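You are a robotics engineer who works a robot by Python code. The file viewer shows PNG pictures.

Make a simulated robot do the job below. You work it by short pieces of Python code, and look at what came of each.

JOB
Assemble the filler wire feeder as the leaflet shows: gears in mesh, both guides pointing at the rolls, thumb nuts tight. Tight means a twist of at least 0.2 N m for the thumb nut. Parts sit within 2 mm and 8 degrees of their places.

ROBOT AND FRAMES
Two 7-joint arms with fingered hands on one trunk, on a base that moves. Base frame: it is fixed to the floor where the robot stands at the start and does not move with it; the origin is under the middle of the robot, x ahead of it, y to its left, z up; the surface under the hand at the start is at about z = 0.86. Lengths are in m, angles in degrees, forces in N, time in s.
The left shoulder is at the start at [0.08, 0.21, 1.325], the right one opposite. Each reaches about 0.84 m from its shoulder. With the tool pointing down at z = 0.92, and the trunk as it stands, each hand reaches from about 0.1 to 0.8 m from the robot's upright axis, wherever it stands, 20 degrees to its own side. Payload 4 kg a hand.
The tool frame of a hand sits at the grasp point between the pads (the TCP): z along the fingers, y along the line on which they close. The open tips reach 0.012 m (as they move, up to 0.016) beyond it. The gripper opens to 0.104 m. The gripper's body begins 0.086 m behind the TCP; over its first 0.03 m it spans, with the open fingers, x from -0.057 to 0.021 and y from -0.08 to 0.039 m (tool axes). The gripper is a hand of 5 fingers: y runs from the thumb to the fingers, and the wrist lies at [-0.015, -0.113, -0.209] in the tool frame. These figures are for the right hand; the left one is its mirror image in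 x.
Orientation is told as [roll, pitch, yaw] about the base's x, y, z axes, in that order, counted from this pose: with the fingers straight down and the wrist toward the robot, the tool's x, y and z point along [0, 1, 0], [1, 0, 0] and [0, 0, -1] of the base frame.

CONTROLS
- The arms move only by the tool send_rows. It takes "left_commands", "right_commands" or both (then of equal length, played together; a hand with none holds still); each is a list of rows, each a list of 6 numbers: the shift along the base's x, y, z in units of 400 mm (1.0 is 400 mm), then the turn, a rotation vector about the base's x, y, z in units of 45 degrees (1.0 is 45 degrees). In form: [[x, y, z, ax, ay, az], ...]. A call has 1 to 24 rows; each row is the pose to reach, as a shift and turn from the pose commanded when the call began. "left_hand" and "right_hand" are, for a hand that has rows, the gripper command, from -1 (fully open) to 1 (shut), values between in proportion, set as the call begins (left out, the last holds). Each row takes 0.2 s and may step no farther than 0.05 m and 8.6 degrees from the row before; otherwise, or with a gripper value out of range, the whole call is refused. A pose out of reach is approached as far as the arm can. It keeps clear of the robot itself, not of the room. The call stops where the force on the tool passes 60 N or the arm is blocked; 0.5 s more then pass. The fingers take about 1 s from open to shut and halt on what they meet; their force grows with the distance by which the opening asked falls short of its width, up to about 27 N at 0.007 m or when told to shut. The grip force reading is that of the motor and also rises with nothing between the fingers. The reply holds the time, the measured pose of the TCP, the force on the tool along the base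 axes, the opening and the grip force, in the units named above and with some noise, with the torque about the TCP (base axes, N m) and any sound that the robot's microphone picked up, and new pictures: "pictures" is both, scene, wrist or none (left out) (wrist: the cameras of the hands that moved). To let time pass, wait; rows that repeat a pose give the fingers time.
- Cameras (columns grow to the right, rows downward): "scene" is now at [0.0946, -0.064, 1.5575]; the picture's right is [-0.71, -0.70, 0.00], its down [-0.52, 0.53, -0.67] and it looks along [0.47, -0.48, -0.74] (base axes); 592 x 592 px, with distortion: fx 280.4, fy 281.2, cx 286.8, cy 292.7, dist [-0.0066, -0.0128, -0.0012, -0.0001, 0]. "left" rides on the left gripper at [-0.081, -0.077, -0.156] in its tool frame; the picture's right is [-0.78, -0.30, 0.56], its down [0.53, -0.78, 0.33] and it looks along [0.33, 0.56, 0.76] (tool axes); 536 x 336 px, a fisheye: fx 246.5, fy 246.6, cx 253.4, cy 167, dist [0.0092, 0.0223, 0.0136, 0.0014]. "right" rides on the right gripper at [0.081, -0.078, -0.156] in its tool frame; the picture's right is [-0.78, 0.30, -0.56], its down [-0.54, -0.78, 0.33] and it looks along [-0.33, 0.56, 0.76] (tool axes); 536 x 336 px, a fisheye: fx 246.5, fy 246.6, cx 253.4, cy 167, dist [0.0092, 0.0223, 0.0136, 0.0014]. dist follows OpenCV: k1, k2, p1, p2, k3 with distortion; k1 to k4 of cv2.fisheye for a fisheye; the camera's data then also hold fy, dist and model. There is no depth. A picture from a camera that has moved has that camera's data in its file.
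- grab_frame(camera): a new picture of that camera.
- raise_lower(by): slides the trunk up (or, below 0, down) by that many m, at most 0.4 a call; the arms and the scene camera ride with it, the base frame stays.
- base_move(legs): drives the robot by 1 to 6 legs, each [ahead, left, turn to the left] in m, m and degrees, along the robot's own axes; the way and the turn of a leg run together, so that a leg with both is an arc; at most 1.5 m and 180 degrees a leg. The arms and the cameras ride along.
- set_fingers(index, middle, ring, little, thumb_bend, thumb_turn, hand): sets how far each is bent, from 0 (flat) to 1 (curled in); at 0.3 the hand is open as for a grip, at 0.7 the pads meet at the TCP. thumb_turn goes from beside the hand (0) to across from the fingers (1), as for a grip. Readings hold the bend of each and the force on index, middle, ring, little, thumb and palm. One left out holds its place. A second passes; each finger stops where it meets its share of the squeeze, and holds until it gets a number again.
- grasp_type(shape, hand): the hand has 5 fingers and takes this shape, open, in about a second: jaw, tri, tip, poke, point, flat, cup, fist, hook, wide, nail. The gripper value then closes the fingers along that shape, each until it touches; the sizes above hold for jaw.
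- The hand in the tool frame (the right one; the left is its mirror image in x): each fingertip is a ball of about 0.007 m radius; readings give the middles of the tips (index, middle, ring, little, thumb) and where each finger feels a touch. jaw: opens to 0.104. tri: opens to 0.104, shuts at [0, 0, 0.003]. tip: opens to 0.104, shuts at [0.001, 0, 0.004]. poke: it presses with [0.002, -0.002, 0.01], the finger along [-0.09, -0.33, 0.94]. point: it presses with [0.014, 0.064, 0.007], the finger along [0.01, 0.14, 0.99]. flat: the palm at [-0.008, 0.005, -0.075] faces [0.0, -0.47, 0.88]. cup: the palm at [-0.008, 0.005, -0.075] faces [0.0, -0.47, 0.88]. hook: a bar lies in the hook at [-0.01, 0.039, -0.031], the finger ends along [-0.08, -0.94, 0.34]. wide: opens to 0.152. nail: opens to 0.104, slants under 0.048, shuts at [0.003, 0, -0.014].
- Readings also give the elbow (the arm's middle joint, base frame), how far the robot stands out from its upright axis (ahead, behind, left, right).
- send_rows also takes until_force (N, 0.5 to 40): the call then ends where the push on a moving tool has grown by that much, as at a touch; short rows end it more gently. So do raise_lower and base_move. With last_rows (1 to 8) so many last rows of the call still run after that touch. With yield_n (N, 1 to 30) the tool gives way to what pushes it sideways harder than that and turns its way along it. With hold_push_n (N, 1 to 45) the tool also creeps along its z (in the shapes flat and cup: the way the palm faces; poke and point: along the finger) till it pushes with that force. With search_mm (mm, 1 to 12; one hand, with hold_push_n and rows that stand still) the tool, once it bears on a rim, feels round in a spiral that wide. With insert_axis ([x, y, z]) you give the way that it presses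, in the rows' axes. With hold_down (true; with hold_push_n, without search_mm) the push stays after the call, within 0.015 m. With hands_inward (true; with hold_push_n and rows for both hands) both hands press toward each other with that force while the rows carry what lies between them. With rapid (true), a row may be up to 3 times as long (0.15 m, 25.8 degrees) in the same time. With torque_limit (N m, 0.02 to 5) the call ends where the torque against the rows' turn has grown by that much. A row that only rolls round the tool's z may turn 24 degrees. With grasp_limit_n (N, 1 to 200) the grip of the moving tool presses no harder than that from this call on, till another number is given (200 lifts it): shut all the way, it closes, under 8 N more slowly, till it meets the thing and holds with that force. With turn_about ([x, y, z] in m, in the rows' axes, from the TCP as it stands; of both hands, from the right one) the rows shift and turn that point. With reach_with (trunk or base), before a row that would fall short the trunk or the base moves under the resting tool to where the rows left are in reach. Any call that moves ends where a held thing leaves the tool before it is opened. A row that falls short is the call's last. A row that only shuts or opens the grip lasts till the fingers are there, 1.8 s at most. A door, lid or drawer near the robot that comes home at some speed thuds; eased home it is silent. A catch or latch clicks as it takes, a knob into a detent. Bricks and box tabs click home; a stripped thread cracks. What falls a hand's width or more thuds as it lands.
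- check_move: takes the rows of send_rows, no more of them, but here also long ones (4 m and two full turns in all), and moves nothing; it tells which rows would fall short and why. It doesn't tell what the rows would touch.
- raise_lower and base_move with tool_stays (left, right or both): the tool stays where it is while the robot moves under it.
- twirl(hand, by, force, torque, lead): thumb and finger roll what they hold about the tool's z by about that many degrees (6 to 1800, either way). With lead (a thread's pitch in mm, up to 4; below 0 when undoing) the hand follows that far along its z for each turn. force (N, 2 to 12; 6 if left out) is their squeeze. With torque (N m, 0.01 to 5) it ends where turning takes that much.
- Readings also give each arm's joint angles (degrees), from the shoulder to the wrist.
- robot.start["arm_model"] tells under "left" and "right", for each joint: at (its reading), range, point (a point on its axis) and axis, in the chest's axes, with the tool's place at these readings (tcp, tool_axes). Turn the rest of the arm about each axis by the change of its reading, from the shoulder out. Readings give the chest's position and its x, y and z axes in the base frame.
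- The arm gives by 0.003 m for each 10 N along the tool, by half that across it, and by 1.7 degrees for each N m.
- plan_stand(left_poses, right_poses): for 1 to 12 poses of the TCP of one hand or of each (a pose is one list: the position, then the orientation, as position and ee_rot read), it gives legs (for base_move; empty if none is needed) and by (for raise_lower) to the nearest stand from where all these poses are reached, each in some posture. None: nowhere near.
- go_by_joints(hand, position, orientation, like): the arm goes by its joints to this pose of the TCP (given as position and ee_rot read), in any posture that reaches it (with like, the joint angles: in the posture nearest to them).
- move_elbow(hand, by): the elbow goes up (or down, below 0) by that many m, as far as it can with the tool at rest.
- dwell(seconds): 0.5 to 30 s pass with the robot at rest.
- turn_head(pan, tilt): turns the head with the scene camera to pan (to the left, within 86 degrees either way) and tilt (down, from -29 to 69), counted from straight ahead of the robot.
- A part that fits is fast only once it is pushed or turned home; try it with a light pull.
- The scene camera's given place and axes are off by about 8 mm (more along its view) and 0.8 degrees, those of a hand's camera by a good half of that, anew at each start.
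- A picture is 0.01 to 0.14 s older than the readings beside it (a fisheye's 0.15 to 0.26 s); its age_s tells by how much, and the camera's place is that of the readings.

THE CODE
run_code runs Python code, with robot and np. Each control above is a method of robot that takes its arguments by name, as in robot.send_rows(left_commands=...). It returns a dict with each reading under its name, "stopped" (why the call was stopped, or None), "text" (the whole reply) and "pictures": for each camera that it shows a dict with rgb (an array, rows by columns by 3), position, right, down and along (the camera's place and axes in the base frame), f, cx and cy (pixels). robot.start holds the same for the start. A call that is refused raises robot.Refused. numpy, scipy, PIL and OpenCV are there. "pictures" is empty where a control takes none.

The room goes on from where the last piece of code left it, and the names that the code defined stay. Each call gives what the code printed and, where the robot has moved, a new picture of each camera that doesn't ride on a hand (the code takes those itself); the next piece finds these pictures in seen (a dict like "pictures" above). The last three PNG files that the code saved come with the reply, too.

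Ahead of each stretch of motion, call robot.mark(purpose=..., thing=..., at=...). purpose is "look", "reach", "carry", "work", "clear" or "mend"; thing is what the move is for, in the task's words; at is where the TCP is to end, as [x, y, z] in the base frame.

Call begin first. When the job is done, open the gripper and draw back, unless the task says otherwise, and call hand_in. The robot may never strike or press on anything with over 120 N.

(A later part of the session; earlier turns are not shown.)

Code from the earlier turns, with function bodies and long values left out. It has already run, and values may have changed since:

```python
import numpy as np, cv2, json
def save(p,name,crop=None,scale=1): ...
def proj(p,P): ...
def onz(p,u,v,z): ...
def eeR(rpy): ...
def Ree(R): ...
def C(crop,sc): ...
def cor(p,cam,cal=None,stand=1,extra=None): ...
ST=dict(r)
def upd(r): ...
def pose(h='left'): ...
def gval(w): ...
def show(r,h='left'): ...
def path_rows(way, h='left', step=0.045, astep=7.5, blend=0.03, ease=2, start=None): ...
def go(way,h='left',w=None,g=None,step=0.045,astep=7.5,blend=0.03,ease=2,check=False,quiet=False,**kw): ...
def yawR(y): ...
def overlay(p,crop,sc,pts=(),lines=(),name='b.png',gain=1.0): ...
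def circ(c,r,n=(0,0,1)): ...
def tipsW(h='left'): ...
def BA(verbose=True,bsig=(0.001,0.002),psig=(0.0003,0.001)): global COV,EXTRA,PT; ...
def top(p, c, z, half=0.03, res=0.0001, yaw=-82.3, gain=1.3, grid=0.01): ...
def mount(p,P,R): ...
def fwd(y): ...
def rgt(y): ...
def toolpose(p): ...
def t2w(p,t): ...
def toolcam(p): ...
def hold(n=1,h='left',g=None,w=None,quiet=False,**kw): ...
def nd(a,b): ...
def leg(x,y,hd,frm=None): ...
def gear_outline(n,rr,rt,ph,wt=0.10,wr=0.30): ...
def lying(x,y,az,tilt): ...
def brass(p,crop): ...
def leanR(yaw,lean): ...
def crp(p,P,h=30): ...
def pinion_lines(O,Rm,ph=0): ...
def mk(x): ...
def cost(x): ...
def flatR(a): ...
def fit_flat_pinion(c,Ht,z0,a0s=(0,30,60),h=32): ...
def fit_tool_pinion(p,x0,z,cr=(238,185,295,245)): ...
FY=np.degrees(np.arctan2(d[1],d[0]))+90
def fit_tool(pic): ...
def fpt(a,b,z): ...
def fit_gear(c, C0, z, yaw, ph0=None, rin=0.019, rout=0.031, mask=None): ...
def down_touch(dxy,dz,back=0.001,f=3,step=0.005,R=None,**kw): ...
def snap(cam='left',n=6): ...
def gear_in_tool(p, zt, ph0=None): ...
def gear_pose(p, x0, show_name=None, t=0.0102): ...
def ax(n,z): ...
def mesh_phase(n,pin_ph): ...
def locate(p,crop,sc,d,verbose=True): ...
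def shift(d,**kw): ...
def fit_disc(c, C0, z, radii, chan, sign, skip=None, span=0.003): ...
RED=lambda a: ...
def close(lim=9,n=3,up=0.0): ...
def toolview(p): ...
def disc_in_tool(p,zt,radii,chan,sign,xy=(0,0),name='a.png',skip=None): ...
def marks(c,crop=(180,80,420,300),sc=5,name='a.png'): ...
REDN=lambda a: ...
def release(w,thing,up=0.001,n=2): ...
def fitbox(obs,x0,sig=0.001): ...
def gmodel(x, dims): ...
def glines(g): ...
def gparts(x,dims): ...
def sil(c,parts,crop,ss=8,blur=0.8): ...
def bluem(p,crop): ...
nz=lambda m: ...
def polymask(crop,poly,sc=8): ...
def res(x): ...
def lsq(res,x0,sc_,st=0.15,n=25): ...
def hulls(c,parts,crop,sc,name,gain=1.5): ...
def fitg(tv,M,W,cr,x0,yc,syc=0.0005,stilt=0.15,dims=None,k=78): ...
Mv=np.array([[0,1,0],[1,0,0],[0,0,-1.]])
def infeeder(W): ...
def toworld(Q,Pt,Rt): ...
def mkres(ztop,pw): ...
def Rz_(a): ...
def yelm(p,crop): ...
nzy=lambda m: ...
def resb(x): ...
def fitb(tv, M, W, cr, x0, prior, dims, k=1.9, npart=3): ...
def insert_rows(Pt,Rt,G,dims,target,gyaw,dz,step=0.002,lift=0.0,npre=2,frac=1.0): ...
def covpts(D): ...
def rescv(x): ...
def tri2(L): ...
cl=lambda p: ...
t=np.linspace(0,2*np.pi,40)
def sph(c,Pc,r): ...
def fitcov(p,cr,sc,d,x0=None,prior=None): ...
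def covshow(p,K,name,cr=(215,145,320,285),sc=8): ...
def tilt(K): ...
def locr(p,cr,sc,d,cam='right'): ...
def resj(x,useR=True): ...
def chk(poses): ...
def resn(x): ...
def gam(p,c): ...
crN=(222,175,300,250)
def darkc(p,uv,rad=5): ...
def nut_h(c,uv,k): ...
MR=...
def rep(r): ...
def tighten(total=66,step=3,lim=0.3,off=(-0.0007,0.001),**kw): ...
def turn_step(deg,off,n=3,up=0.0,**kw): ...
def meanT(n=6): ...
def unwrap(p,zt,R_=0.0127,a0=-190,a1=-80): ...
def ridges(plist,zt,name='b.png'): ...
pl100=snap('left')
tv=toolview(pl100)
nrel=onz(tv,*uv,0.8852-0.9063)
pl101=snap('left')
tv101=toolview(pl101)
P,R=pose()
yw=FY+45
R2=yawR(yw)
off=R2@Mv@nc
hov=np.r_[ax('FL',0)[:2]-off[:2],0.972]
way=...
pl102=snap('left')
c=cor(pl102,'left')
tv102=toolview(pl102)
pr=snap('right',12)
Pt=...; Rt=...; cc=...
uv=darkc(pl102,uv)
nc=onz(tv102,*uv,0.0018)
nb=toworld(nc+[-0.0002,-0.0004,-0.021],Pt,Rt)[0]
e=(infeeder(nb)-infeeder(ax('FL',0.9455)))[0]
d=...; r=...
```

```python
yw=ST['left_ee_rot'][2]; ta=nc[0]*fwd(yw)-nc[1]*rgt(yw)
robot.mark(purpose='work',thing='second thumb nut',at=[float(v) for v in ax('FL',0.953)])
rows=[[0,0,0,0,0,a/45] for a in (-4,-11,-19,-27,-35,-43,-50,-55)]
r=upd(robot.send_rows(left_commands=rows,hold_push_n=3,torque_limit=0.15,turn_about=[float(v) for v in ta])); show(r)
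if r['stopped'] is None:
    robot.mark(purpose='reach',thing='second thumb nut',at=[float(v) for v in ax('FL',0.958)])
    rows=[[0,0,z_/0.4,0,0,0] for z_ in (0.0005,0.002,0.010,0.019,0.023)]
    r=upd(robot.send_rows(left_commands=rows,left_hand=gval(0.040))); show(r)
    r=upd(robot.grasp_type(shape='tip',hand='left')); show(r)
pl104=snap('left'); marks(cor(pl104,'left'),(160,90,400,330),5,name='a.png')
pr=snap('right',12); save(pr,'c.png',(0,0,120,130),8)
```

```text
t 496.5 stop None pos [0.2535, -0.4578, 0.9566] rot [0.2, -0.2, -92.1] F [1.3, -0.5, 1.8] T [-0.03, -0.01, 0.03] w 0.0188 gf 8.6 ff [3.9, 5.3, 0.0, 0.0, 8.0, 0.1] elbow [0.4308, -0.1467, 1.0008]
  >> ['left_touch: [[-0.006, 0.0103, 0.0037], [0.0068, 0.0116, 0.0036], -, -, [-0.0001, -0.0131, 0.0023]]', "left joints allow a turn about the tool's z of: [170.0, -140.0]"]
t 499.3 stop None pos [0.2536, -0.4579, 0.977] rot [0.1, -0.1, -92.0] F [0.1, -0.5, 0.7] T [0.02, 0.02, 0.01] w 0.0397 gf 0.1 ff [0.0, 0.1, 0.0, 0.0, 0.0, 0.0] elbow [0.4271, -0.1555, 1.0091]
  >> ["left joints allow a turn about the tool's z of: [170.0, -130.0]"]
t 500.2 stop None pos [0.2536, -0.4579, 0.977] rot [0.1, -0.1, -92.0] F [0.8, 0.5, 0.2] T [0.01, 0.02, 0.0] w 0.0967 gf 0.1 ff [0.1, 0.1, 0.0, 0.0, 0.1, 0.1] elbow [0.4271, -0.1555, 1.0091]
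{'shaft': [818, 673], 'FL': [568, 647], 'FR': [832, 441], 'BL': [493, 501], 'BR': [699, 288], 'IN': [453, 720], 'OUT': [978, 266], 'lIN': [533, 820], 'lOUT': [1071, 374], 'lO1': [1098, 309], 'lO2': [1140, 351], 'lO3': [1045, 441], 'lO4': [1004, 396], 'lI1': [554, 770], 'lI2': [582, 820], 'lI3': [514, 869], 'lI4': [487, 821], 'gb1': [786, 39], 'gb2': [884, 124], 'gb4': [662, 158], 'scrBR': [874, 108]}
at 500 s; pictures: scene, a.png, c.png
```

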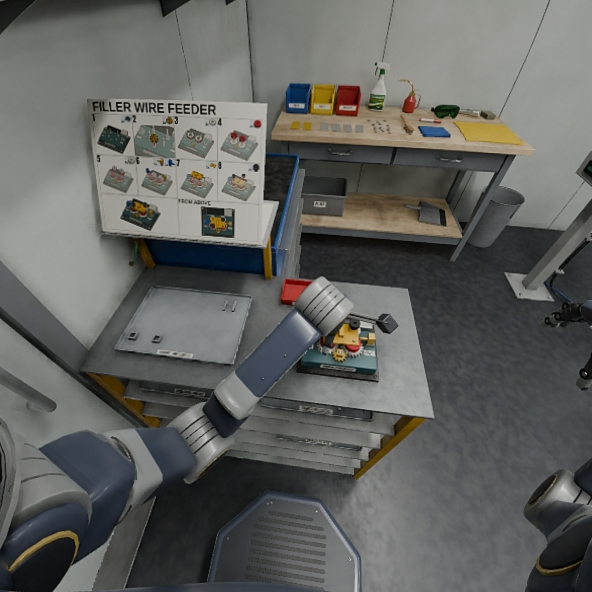

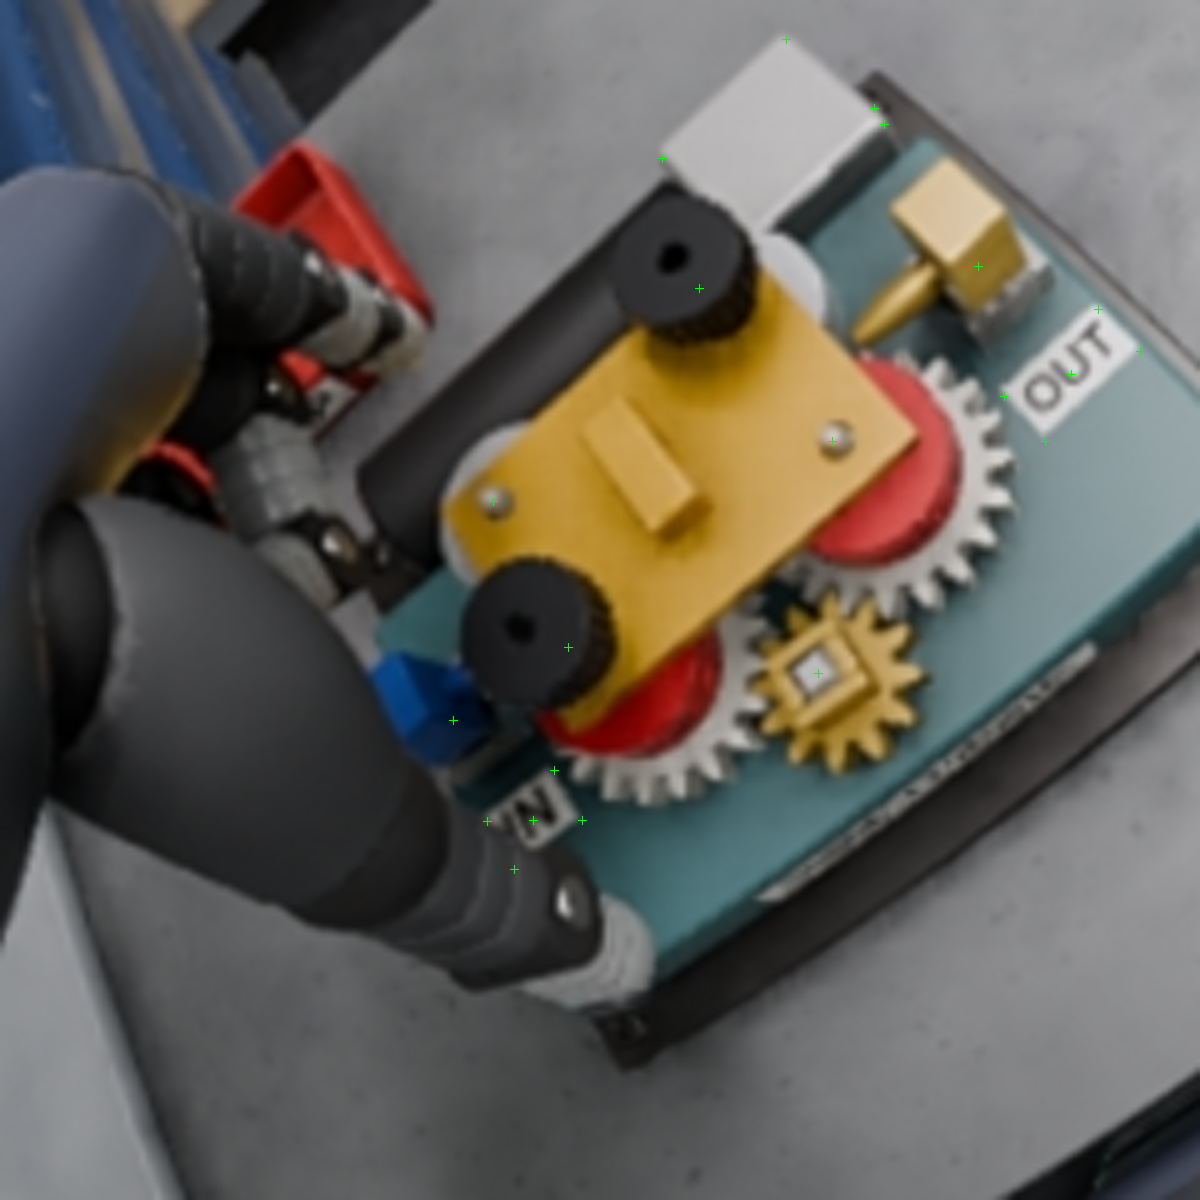

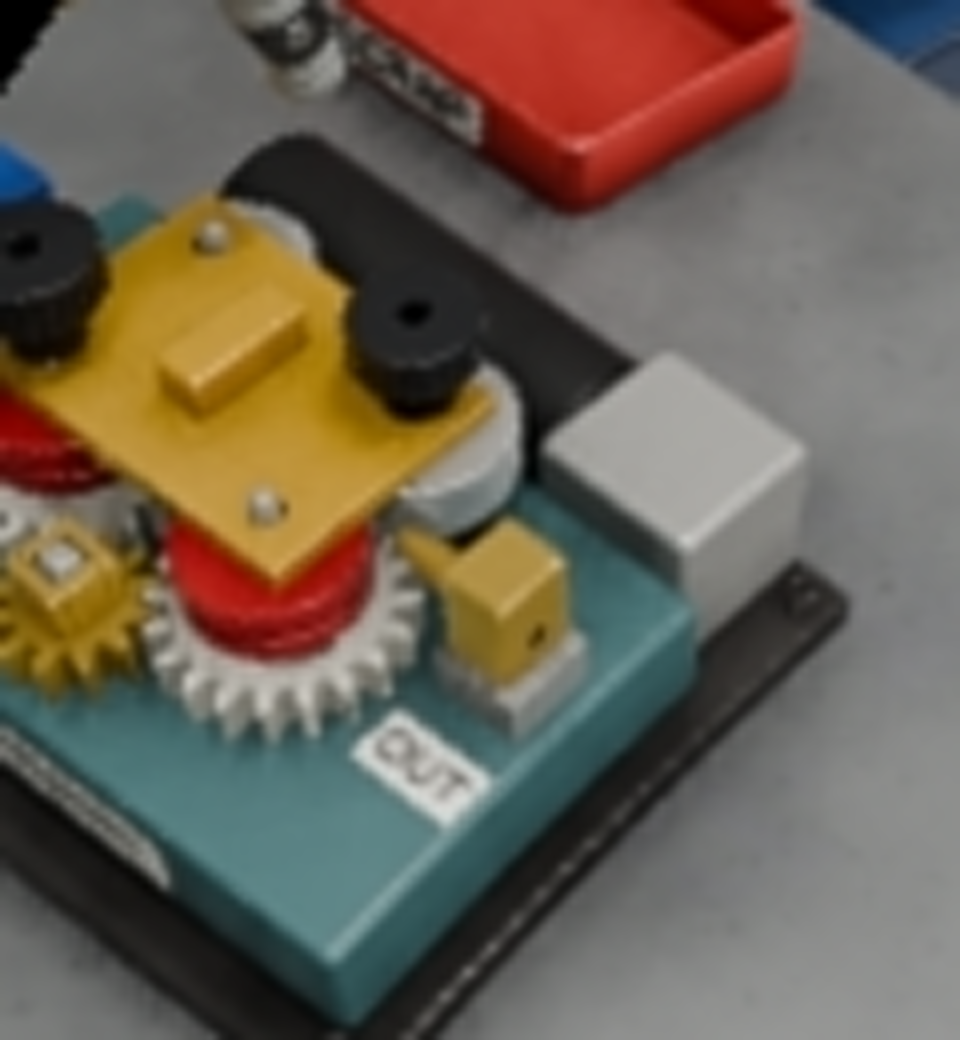

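```python
Pt,Rt,cc=locate(pl104,(160,90),5,{'shaft':(815,673),'FR':(830,438),'BL':(490,499),'lO1':(1098,303),'lO2':(1139,346),'lO3':(1044,437),'lO4':(1003,392),'gb1':(787,32),'gb2':(886,117),'gb4':(661,151),'N1':(673,257)})
zt=nut_h(cc,darkc(pl104,C((160,90),5)(520,628),4),'FL'); print(Pt,zt)
crR=locr(pr,(0,0),8,MR); uv1=darkc(pr,C((0,0),8)(412,313),2.2); print(nut_h(crR,uv1,'BR'))
def darkc2(p,uv,rad=2.2):
    q={'rgb':np.pad(np.asarray(p['rgb']),((10,10),(10,10),(0,0)),mode='edge')}; return darkc(q,np.array(uv)+10,rad)-10
uv2=darkc2(pr,C((0,0),8)(22,246)); zr=nut_h(crR,uv2,'FL'); print(uv2,zr)
ztop=zt[0]; yw=Ree(Rt)[2]
tg=ax('FL',0.9594-0.0022)+0.0005*fwd(yw)-0.0005*rgt(yw); d=tg-Pt; print(d)
rows=[[float(v) for v in np.r_[d*f_/0.4,0,0,0]] for f_ in (0.15,0.45,0.8,1,1)]
r=upd(robot.send_rows(left_commands=rows,left_hand=gval(0.036),until_force=3,grasp_limit_n=200)); show(r)
pl105=snap('left'); tv105=toolview(pl105); uv=darkc(pl105,proj(tv105,np.array([-0.0005,-0.0005,0.0022]))[0]); n5=onz(tv105,*uv,0.0022); print(n5)
if r['stopped'] is None and np.hypot(n5[0]+0.0005,n5[1]+0.0005)<0.002:
    robot.mark(purpose='work',thing='second thumb nut',at=[float(v) for v in ax('FL',0.953)])
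    r=upd(robot.twirl(hand='left',by=900,lead=1.6)); rep(r)
pl106=snap('left'); tv106=toolview(pl106)
overlay(gam(pl106,tv106),crN,12,[n5],name='b.png')
pr=snap('right',12); save(pr,'c.png',(0,0,120,130),8)
crR=locr(pr,(0,0),8,MR); uv2=darkc2(pr,uv2+[0.3,1.5]); print(uv2,nut_h(crR,uv2,'FL'),nut_h(crR,darkc(pr,uv1,2.2),'BR'))
```

```text
locate shift [ 0.2  0.1 -1.8] [ 0.05 -0.09  0.12] rms 0.29
[ 0.254  -0.4569  0.9768] (np.float64(0.9595767263351788), array([-0.13,  0.43]))
locr [ 1.6 -0.6 -2.2] [0.12 0.16 0.04] [[0.7, -0.1], [-0.3, -0.1], [-0.5, 0.1], [0.2, 0.0], [0.0, -0.1], [0.4, 0.3], [-0.1, -0.7], [0.3, 0.8], [-0.2, -0.4], [-0.7, 0.1]]
(np.float64(0.9547016136951266), array([ 0.17, -0.01]))
[ 2.4365 30.3194] (np.float64(0.9583315425462968), array([ 0.15, -0.04]))
[ 0.0024 -0.0011 -0.0196]
t 501.8 stop None pos [0.2561, -0.4589, 0.9577] rot [0.1, -0.1, -92.0] F [-1.1, 0.1, -0.1] T [-0.02, -0.02, 0.02] w 0.0334 gf 0.1 ff [0.0, 0.1, 0.1, 0.0, 0.1, 0.1] elbow [0.4288, -0.1445, 1.0043]
  >> ["left joints allow a turn about the tool's z of: [170.0, -140.0]"]
[-0.0004  0.0004  0.0022]
['time: 553.6', 'left_position: [0.2559, -0.4599, 0.9532]', 'left_ee_rot: [0.1, 0.0, -92.0]', 'left_contact_force: [0.6, -0.6, -0.7]', 'left_mean force: [-0.24, -1.17, 0.03]', 'left_wrist_torque: [0.0, 0.03, 0.03]', 'left_grip_width: 0.0318', 'left_grip_force: 0.0', 'left_finger forces: [0.0, 0.0, 0.0, 0.1, 0.0, 0.1]', 'left_fingertips: [[-0.0027, 0.0208, 0.0042], [0.0074, -0.0025, -0.0516], [0.025, -0.0069, -0.0579], [0.0362, -0.008, -0.0645], [0.001, -0.0226, 0.0021]]', 'fingers rolled: 899.0', 'strokes: 25']
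locr [ 1.5 -0.7 -2.2] [0.12 0.16 0.04] [[0.7, -0.1], [-0.3, -0.1], [-0.5, 0.1], [0.2, 0.0], [0.0, -0.1], [0.4, 0.3], [-0.1, -0.7], [0.3, 0.8], [-0.2, -0.4], [-0.7, 0.1]]
[ 3.2348 31.8908] (np.float64(0.9552142791785191), array([-0.18,  0.05])) (np.float64(0.9547732986290975), array([ 0.18, -0.01]))
at 554 s; pictures: scene, b.png, c.png
```

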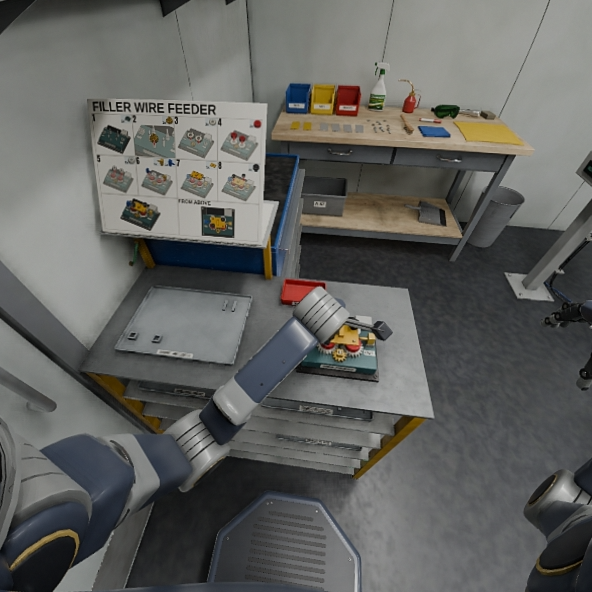

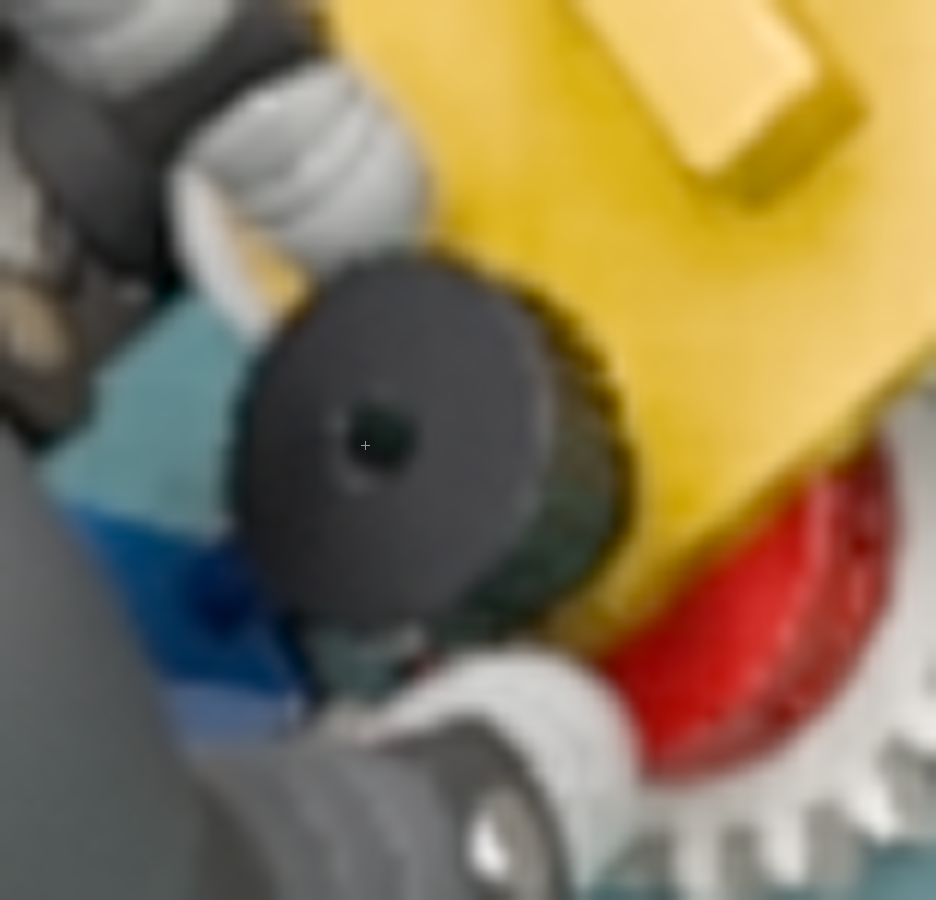

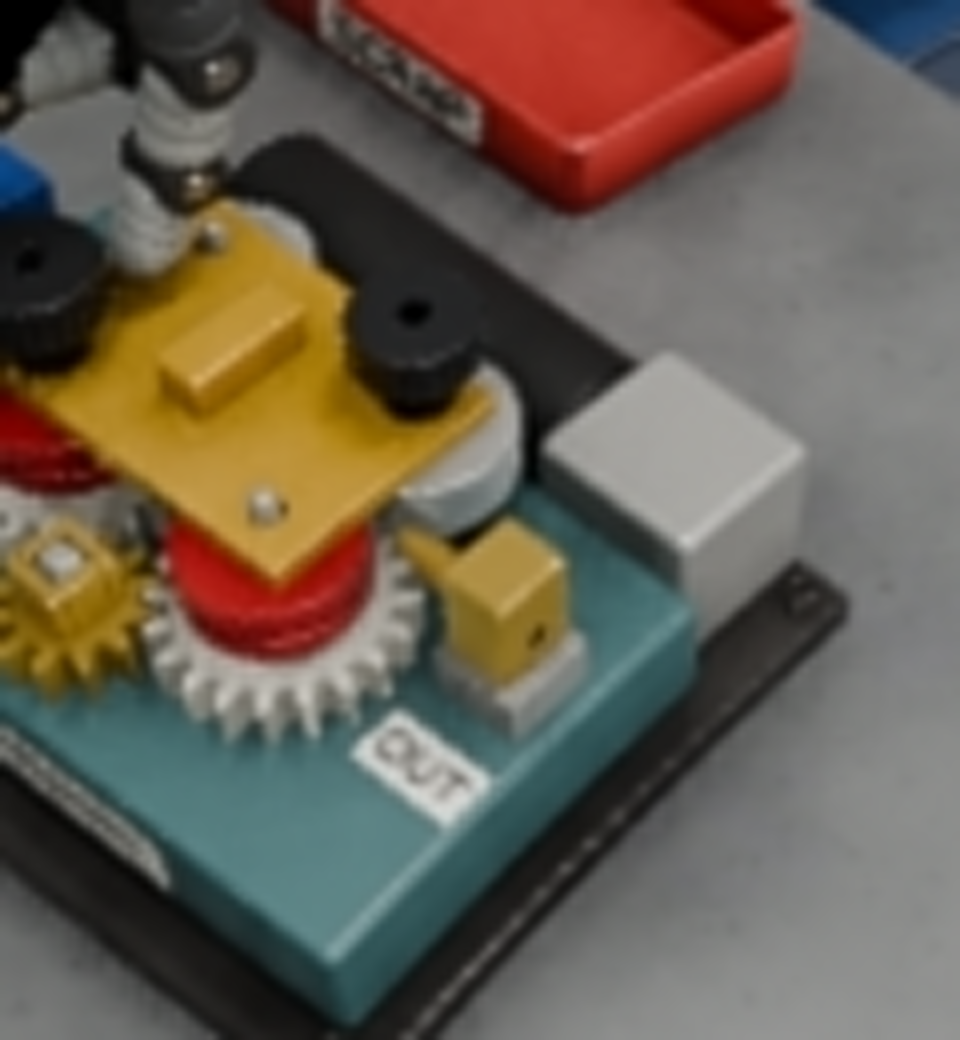

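```python
r=upd(robot.twirl(hand='left',by=540,lead=1.25)); rep(r)
pl107=snap('left'); tv107=toolview(pl107)
overlay(gam(pl107,tv107),crN,12,[n5],name='b.png')
pr=snap('right',12); save(pr,'c.png',(0,0,120,130),8)
crR=locr(pr,(0,0),8,MR); uv2=darkc2(pr,uv2+[0.1,0.5]); print(uv2,nut_h(crR,uv2,'FL'),nut_h(crR,darkc(pr,uv1,2.2),'BR'))
```

```text
['time: 591.7', 'left_position: [0.2561, -0.4592, 0.9525]', 'left_ee_rot: [0.1, 0.0, -92.0]', 'left_contact_force: [-0.6, -0.3, -0.2]', 'left_mean force: [0.16, -0.03, 0.13]', 'left_wrist_torque: [0.01, 0.0, 0.03]', 'left_grip_width: 0.0277', 'left_grip_force: 0.0', 'left_finger forces: [0.0, 0.0, 0.0, 0.0, 0.0, 0.0]', 'left_fingertips: [[-0.0017, 0.0221, 0.0052], [0.0095, -0.0039, -0.0507], [0.0238, -0.0063, -0.0598], [0.0364, -0.0072, -0.0653], [-0.0008, -0.0237, 0.004]]', 'fingers rolled: 536.0', 'strokes: 18', 'stopped: it turns too hard, or the strokes slip, at about 0.11 N m']
locr [ 1.5 -0.7 -2.2] [0.12 0.16 0.04] [[0.7, -0.1], [-0.3, -0.1], [-0.5, 0.1], [0.2, 0.0], [0.0, -0.1], [0.4, 0.3], [-0.1, -0.7], [0.3, 0.8], [-0.2, -0.4], [-0.7, 0.1]]
[ 3.1834 32.0149] (np.float64(0.9550227252135878), array([-0.1 ,  0.03])) (np.float64(0.954726372847852), array([ 0.19, -0.01]))
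at 592 s; pictures: scene, b.png, c.png
```

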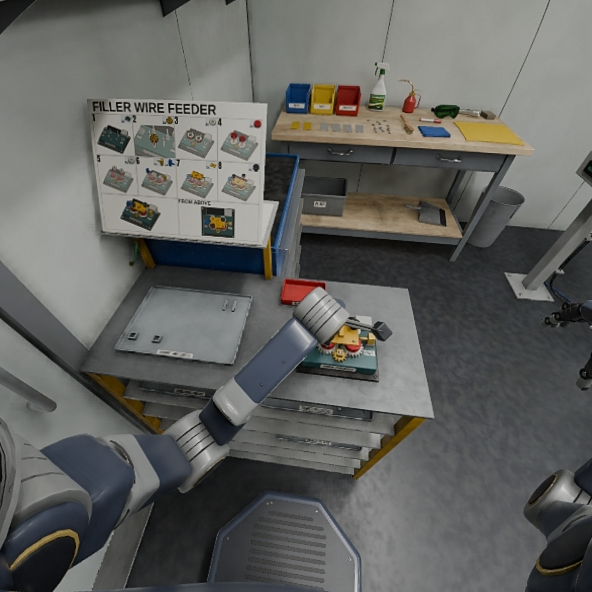

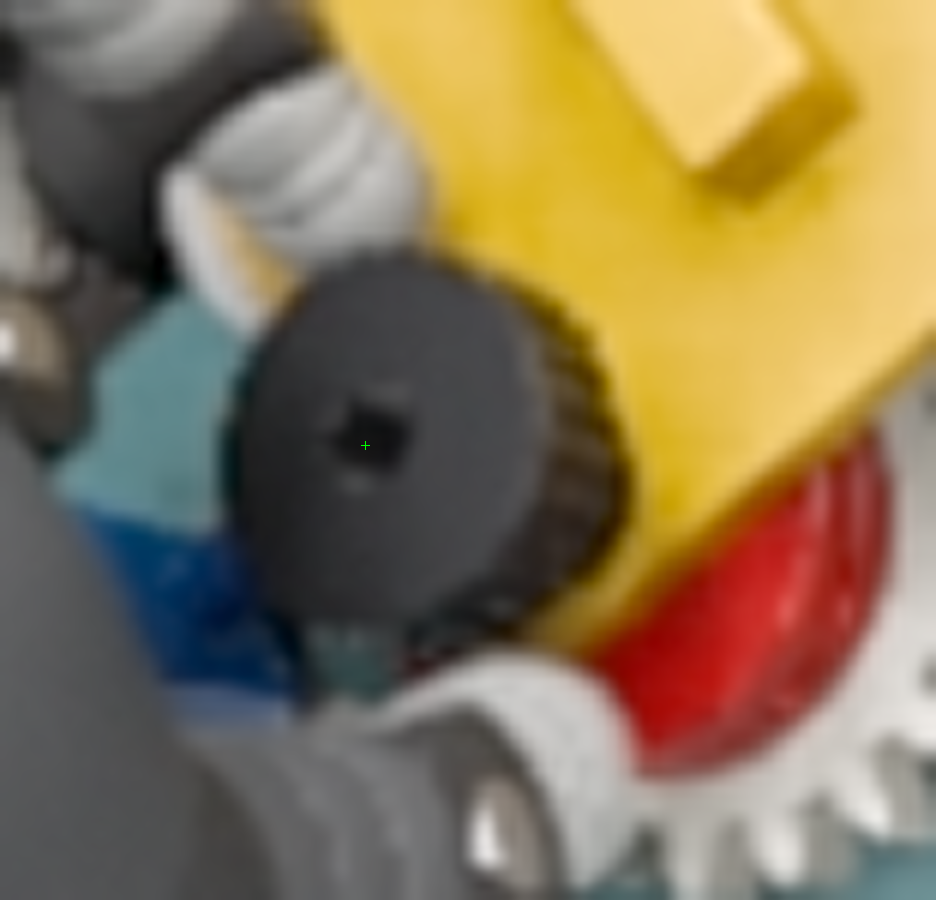

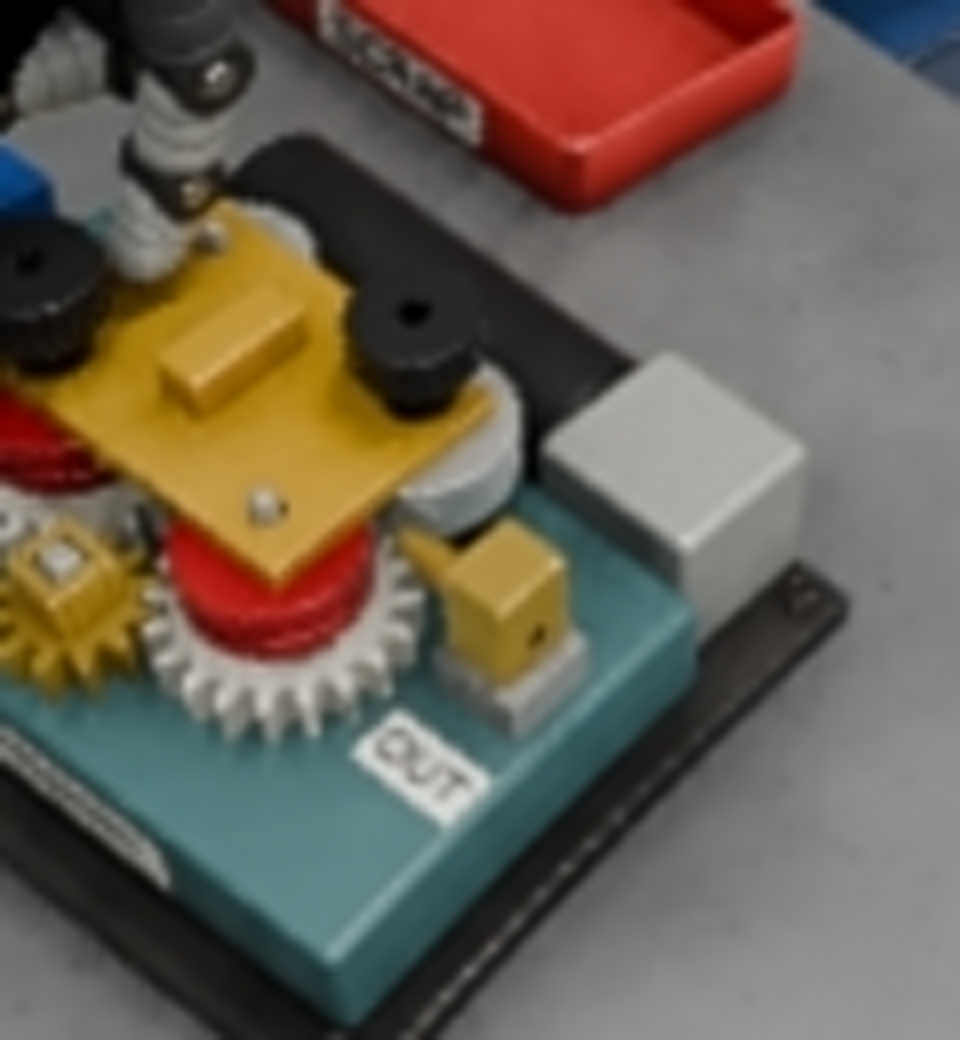

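```python
P,R=pose(); yw=FY+50
robot.mark(purpose='reach',thing='second thumb nut',at=[float(v) for v in ax('FL',0.950)])
r=go([(P+[0,0,0.025],yawR(yw))],step=0.012,astep=8.3,ease=1,w=0.04)
r=upd(robot.grasp_type(shape='tri',hand='left')); show(r)
pl108=snap('left'); marks(cor(pl108,'left'),(160,90,400,330),5,name='a.png')
```

```text
t 594.1 stop None pos [0.2576, -0.4577, 0.9782] rot [-0.1, 0.0, -32.7] F [0.2, 0.6, 0.6] T [0.0, -0.02, -0.01] w 0.0391 gf 0.1 ff [0.0, 0.1, 0.0, 0.0, 0.0, 0.0] elbow [0.3575, -0.1925, 1.0508]
  >> ["left joints allow a turn about the tool's z of: [230.0, -70.0]"]
t 595.0 stop None pos [0.2577, -0.4578, 0.978] rot [-0.1, 0.0, -32.7] F [-0.1, 0.1, 0.0] T [0.02, 0.01, -0.01] w 0.0932 gf 0.1 ff [0.0, 0.0, 0.0, 0.0, 0.0, 0.0] elbow [0.3575, -0.1925, 1.0508]
{'shaft': [709, 846], 'FL': [576, 642], 'FR': [882, 776], 'BL': [672, 454], 'BR': [963, 542], 'IN': [525, 512], 'OUT': [1186, 768], 'lIN': [508, 629], 'lOUT': [1132, 906], 'lO2': [1185, 967], 'lO3': [1052, 913], 'lO4': [1081, 847], 'lI1': [553, 618], 'lI2': [530, 672], 'lI3': [464, 639], 'lI4': [485, 587], 'gb4': [1150, 310], 'scrFR': [1117, 1146]}
at 596 s; pictures: scene, a.png
```

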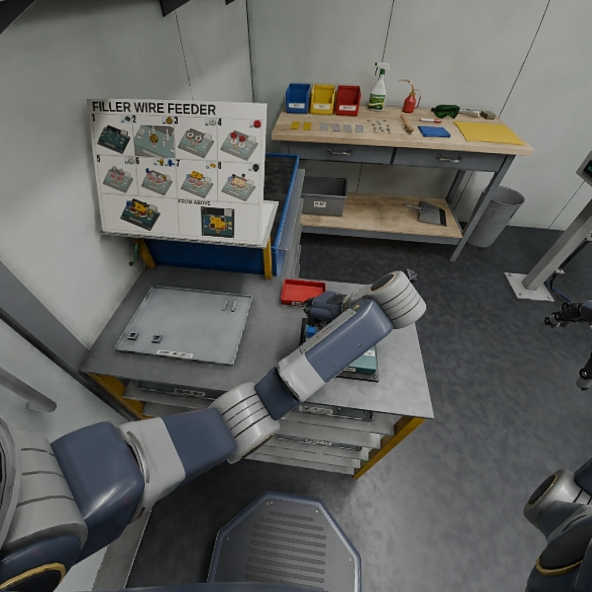

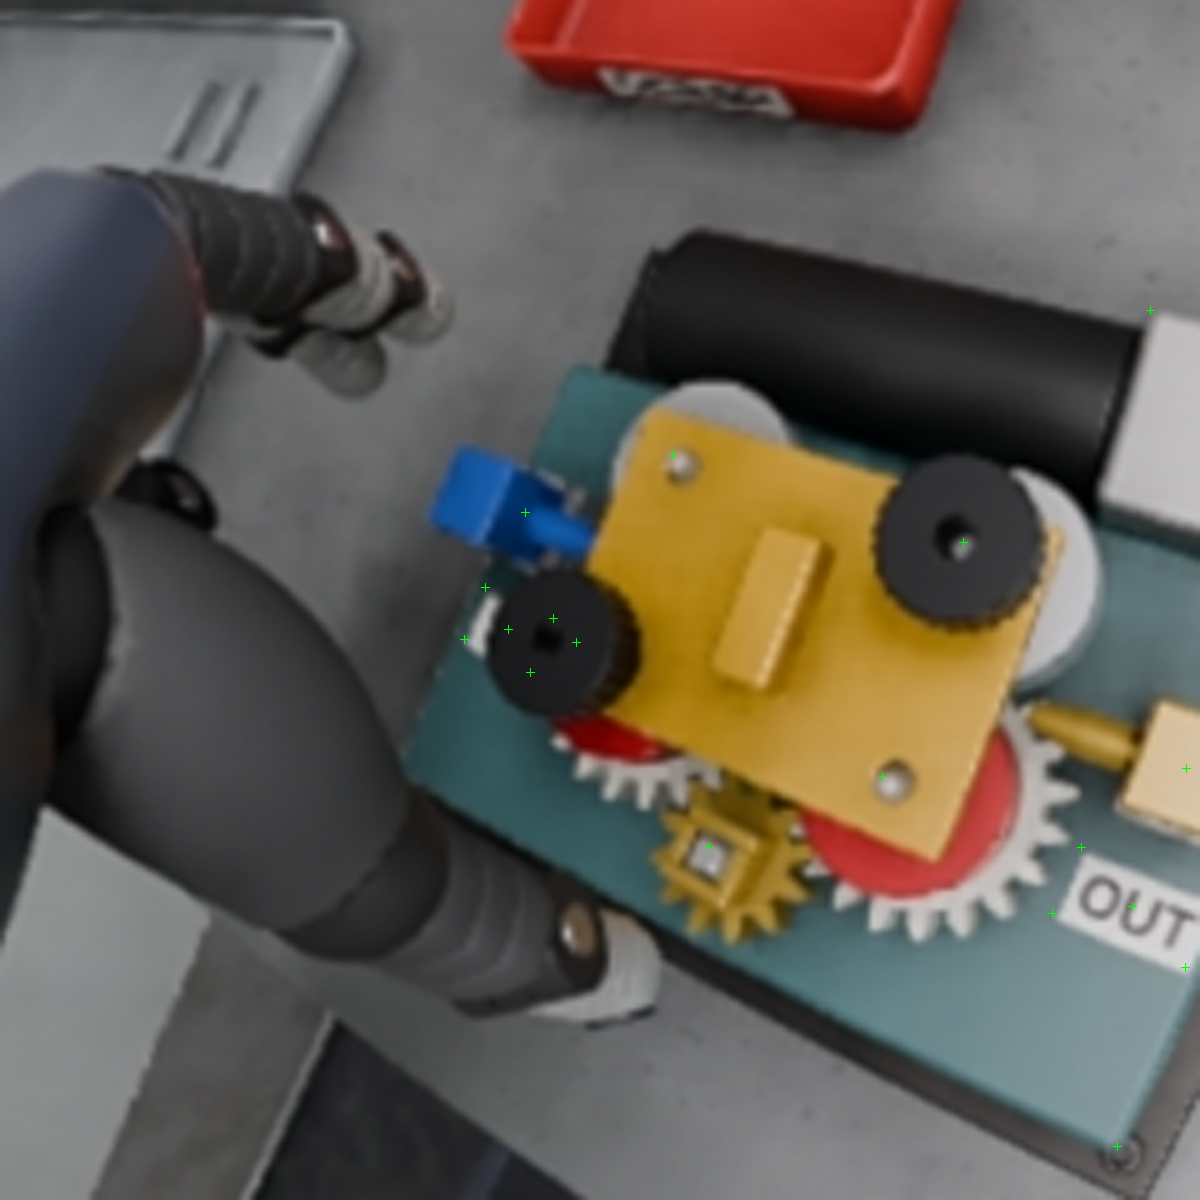

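```python
Pt,Rt,cc=locate(pl108,(160,90),5,{'shaft':(709,857),'FR':(886,783),'BL':(676,463),'lO3':(1056,921),'lO4':(1087,854),'gb4':(1157,311),'scrFR':(1120,1155),'N1':(956,539)})
uv=darkc(pl108,C((160,90),5)(548,638),4); print(Pt,nut_h(cc,uv,'FL'))
yw=Ree(Rt)[2]
tg=ax('FL',0.9497)+0.0005*fwd(yw)+0.0002*rgt(yw); d=tg-Pt; print(d)
rows=[[float(v) for v in np.r_[d*f_/0.4,0,0,0]] for f_ in (0.08,0.3,0.6,0.85,1,1)]
r=upd(robot.send_rows(left_commands=rows,left_hand=gval(0.037),until_force=3)); show(r)
pl109=snap('left'); tv109=toolview(pl109); marks(cor(pl109,'left'),(160,90,400,330),5,name='a.png')
overlay(gam(pl109,tv109),crN,12,[np.array([-0.0005,0.0002,0.0053])],name='b.png')
```

```text
locate shift [ 1.6 -0.9 -0.8] [ 0.03  0.   -0.  ] rms 0.37
[ 0.2578 -0.458   0.9764] (np.float64(0.9550369648030053), array([ 0.02, -0.06]))
[-0.0016  0.0001 -0.0267]
t 599.8 stop None pos [0.2546, -0.4587, 0.9508] rot [-0.1, 0.1, -32.7] F [-0.3, -0.6, -0.2] T [0.0, -0.01, -0.01] w 0.0358 gf 0.1 ff [0.0, 0.1, 0.0, 0.1, 0.1, 0.0] elbow [0.3632, -0.1842, 1.042]
  >> ["left joints allow a turn about the tool's z of: [230.0, -80.0]"]
{'shaft': [636, 843], 'FL': [486, 615], 'FR': [820, 765], 'BL': [595, 409], 'BR': [910, 499], 'IN': [450, 479], 'OUT': [1169, 758], 'lIN': [434, 606], 'lOUT': [1109, 913], 'lO2': [1168, 982], 'lO3': [1019, 920], 'lO4': [1052, 847], 'lI1': [481, 595], 'lI2': [456, 652], 'lI3': [389, 618], 'lI4': [412, 562], 'gb4': [1126, 249], 'scrFR': [1095, 1178]}
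at 600 s; pictures: scene, a.png, b.png
```

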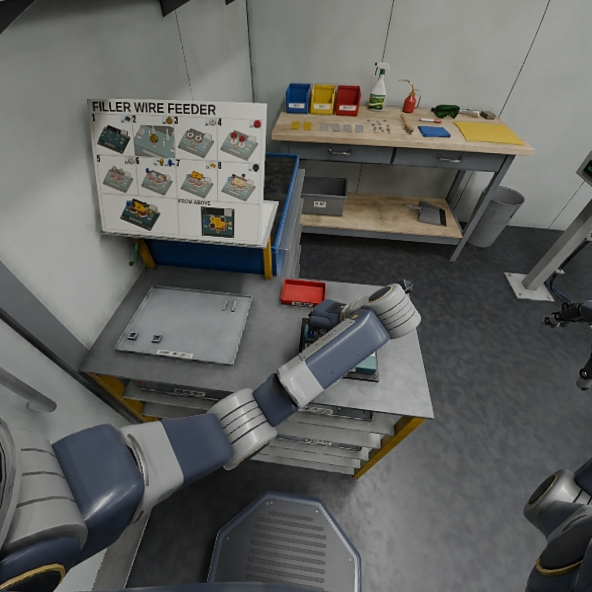

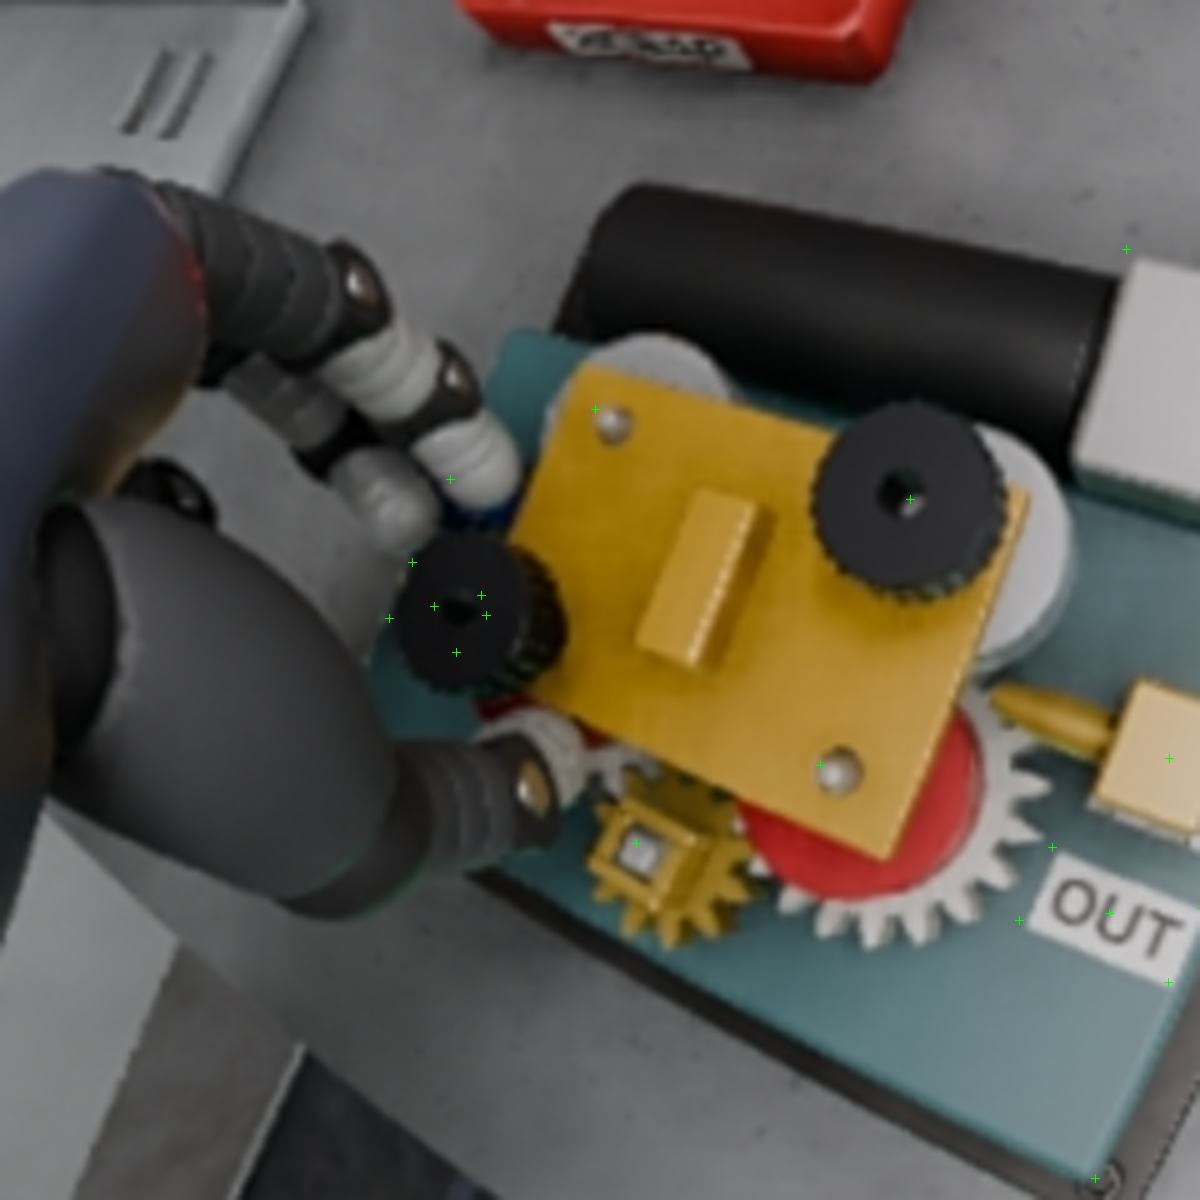

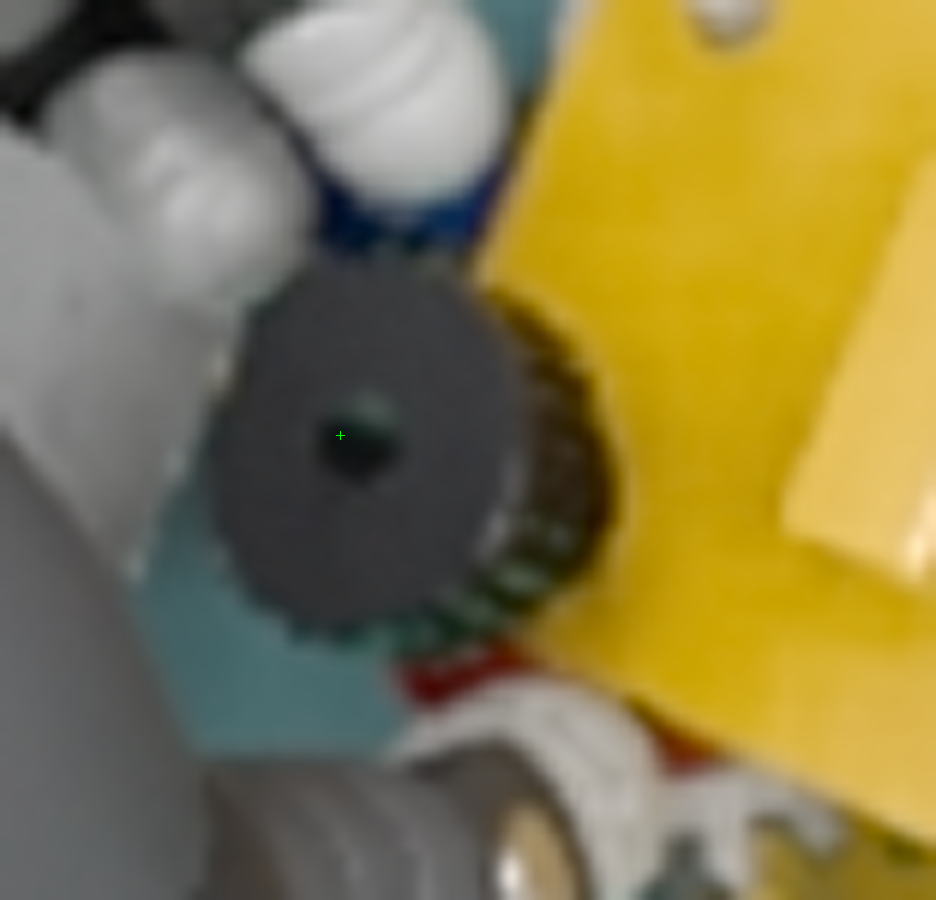

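```python
yw=ST['left_ee_rot'][2]; d=-0.0004*fwd(yw)+0.0005*rgt(yw)+[0,0,-0.0004]
robot.mark(purpose='work',thing='second thumb nut',at=[float(v) for v in ax('FL',0.950)])
r=upd(robot.send_rows(left_commands=[[float(v) for v in np.r_[d/0.4,0,0,0]]]*9,left_hand=1,grasp_limit_n=25)); 
print(r['left_position'],r['left_grip_force'],r['left_finger forces'],r['left_wrist_torque'],r['left_contact_force'],r['left_touch'])
pics=[snap('left')]; ncur=np.array([-0.0005,0.0,0.0053])
if abs(r['left_fingertips'][4][0])<0.004 and r['left_grip_width']>0.012:
    for i,dg in enumerate((18,10,10,10,10,10)):
        r=turn_step(dg,ncur,n=2 if i else 3)
        pics.append(snap('left'))
        if r['left_wrist_torque'][2]>0.275 or abs(r['left_fingertips'][4][0])>0.008 or r['left_grip_width']<0.012: break
    meanT(3); print(ST['left_finger forces'],ST['left_touch'])
ridges([pl109]+pics,0.0053)
overlay(gam(pics[-1],toolview(pics[-1])),crN,12,[ncur],name='a.png')
```

```text
[0.2543, -0.4586, 0.951] 18.7 [9.0, 11.5, 0.0, 0.0, 20.6, 0.0] [0.02, 0.02, 0.0] [-1.7, 0.5, -0.2] [[-0.0076, 0.0106, 0.0042], [0.0064, 0.0125, 0.0038], None, None, [0.0, -0.0119, 0.0033]]
t 604.0 None [0.2554, -0.457, 0.9521] [0.0, 0.1, -50.5] F [1.7, 3.2, 0.4] T [0.0, 0.0, 0.14] ff [12.4, 15.1, 0.0, 0.0, 25.9, 0.0] gf 25.5
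   tips [[-0.0081, 0.015, 0.0042], [0.0084, 0.0145, 0.0046], [-0.0026, -0.0156, 0.0027]] touch [[-0.0074, 0.0108, 0.0039], [0.0056, 0.0109, 0.0038], [-0.0019, -0.0117, 0.0025]]
   torque about the nut 0.142
t 604.8 None [0.2544, -0.4579, 0.95] [0.3, 0.0, -60.7] F [-0.9, 1.9, 0.5] T [-0.02, -0.03, 0.09] ff [11.5, 19.9, 0.0, 0.0, 27.2, 0.0] gf 25.2
   tips [[-0.0088, 0.0153, 0.0035], [0.0084, 0.0145, 0.0046], [-0.0026, -0.0156, 0.0027]] touch [[-0.0054, 0.0118, 0.0041], [0.008, 0.0121, 0.0039], [-0.0018, -0.0112, 0.0034]]
   torque about the nut 0.09
t 605.6 None [0.2526, -0.4599, 0.9508] [-0.1, -0.1, -70.5] F [-2.8, -0.5, -0.5] T [-0.01, -0.03, 0.18] ff [8.5, 15.8, 0.0, 0.0, 25.2, 0.0] gf 24.4
   tips [[-0.0092, 0.013, 0.003], [0.0092, 0.0155, 0.004], [-0.0025, -0.0163, 0.0034]] touch [[-0.0065, 0.0104, 0.0024], [0.0081, 0.0123, 0.0055], [-0.0006, -0.0109, 0.0029]]
   torque about the nut 0.179
t 606.4 None [0.2527, -0.4596, 0.9508] [0.2, -0.2, -80.5] F [-3.7, 2.3, 0.2] T [-0.01, 0.01, 0.2] ff [8.3, 17.8, 0.1, 0.1, 27.5, 0.1] gf 25.3
   tips [[-0.0092, 0.013, 0.003], [0.0078, 0.0165, 0.0039], [-0.0025, -0.0163, 0.0034]] touch [[-0.0064, 0.0086, 0.0033], [0.006, 0.0136, 0.0036], [-0.0009, -0.0121, 0.0036]]
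   torque about the nut 0.199
t 607.0 None [0.2528, -0.4575, 0.951] [-0.1, -0.2, -90.2] F [-4.6, 0.0, 0.9] T [-0.02, -0.02, 0.24] ff [8.4, 18.3, 0.0, 0.0, 28.1, 0.1] gf 25.0
   tips [[-0.0092, 0.013, 0.003], [0.0078, 0.0165, 0.0039], [-0.0025, -0.0163, 0.0034]] touch [[-0.0061, 0.0088, 0.0025], [0.0072, 0.0123, 0.0038], [0.0001, -0.0118, 0.0033]]
   torque about the nut 0.238
t 607.8 None [0.2525, -0.4573, 0.951] [0.2, -0.1, -100.3] F [-2.5, 2.8, 0.4] T [0.0, -0.02, 0.26] ff [6.5, 18.1, 0.0, 0.0, 28.1, 0.0] gf 24.9
   tips [[-0.009, 0.0115, 0.0041], [0.0078, 0.0165, 0.0039], [-0.0025, -0.0163, 0.0034]] touch [[-0.0061, 0.0084, 0.0028], [0.0056, 0.013, 0.0041], [0.0003, -0.0117, 0.0026]]
   torque about the nut 0.259
Tz [0.29 0.25 0.19] mean [ 0.02  -0.003  0.243]
[5.5, 19.2, 0.0, 0.0, 28.5, 0.1] [[-0.0064, 0.0079, 0.0017], [0.0067, 0.0135, 0.0044], None, None, [0.0001, -0.0122, 0.0031]]
[63.2 28. ] [ 2.7 13.   8.6] [-2.1  0.   5.3] -32.8
[56.9 18. ] [2.2 6.4 5. ] [0.5 0.9 5.3] -32.8
[196.5  16. ] [8.  2.6 1. ] [-0.3 -0.1  5.3] -50.5
[226.7  16. ] [10.5  5.9  3.7] [1.1 1.1 5.3] -60.6
[341.7  16. ] [14.3 10.2  9.1] [0.4 3.2 5.3] -70.6
[234.5  16. ] [13.3  9.2  8.7] [1.1 4.7 5.3] -80.6
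[249.5  16. ] [15.1  9.3  2.3] [1.1 5.7 5.3] -90.3
[497.4  16. ] [ 1.7 13.5  6.3] [-0.3  5.6  5.3] -100.4
at 609 s; pictures: scene, b.png, a.png
```

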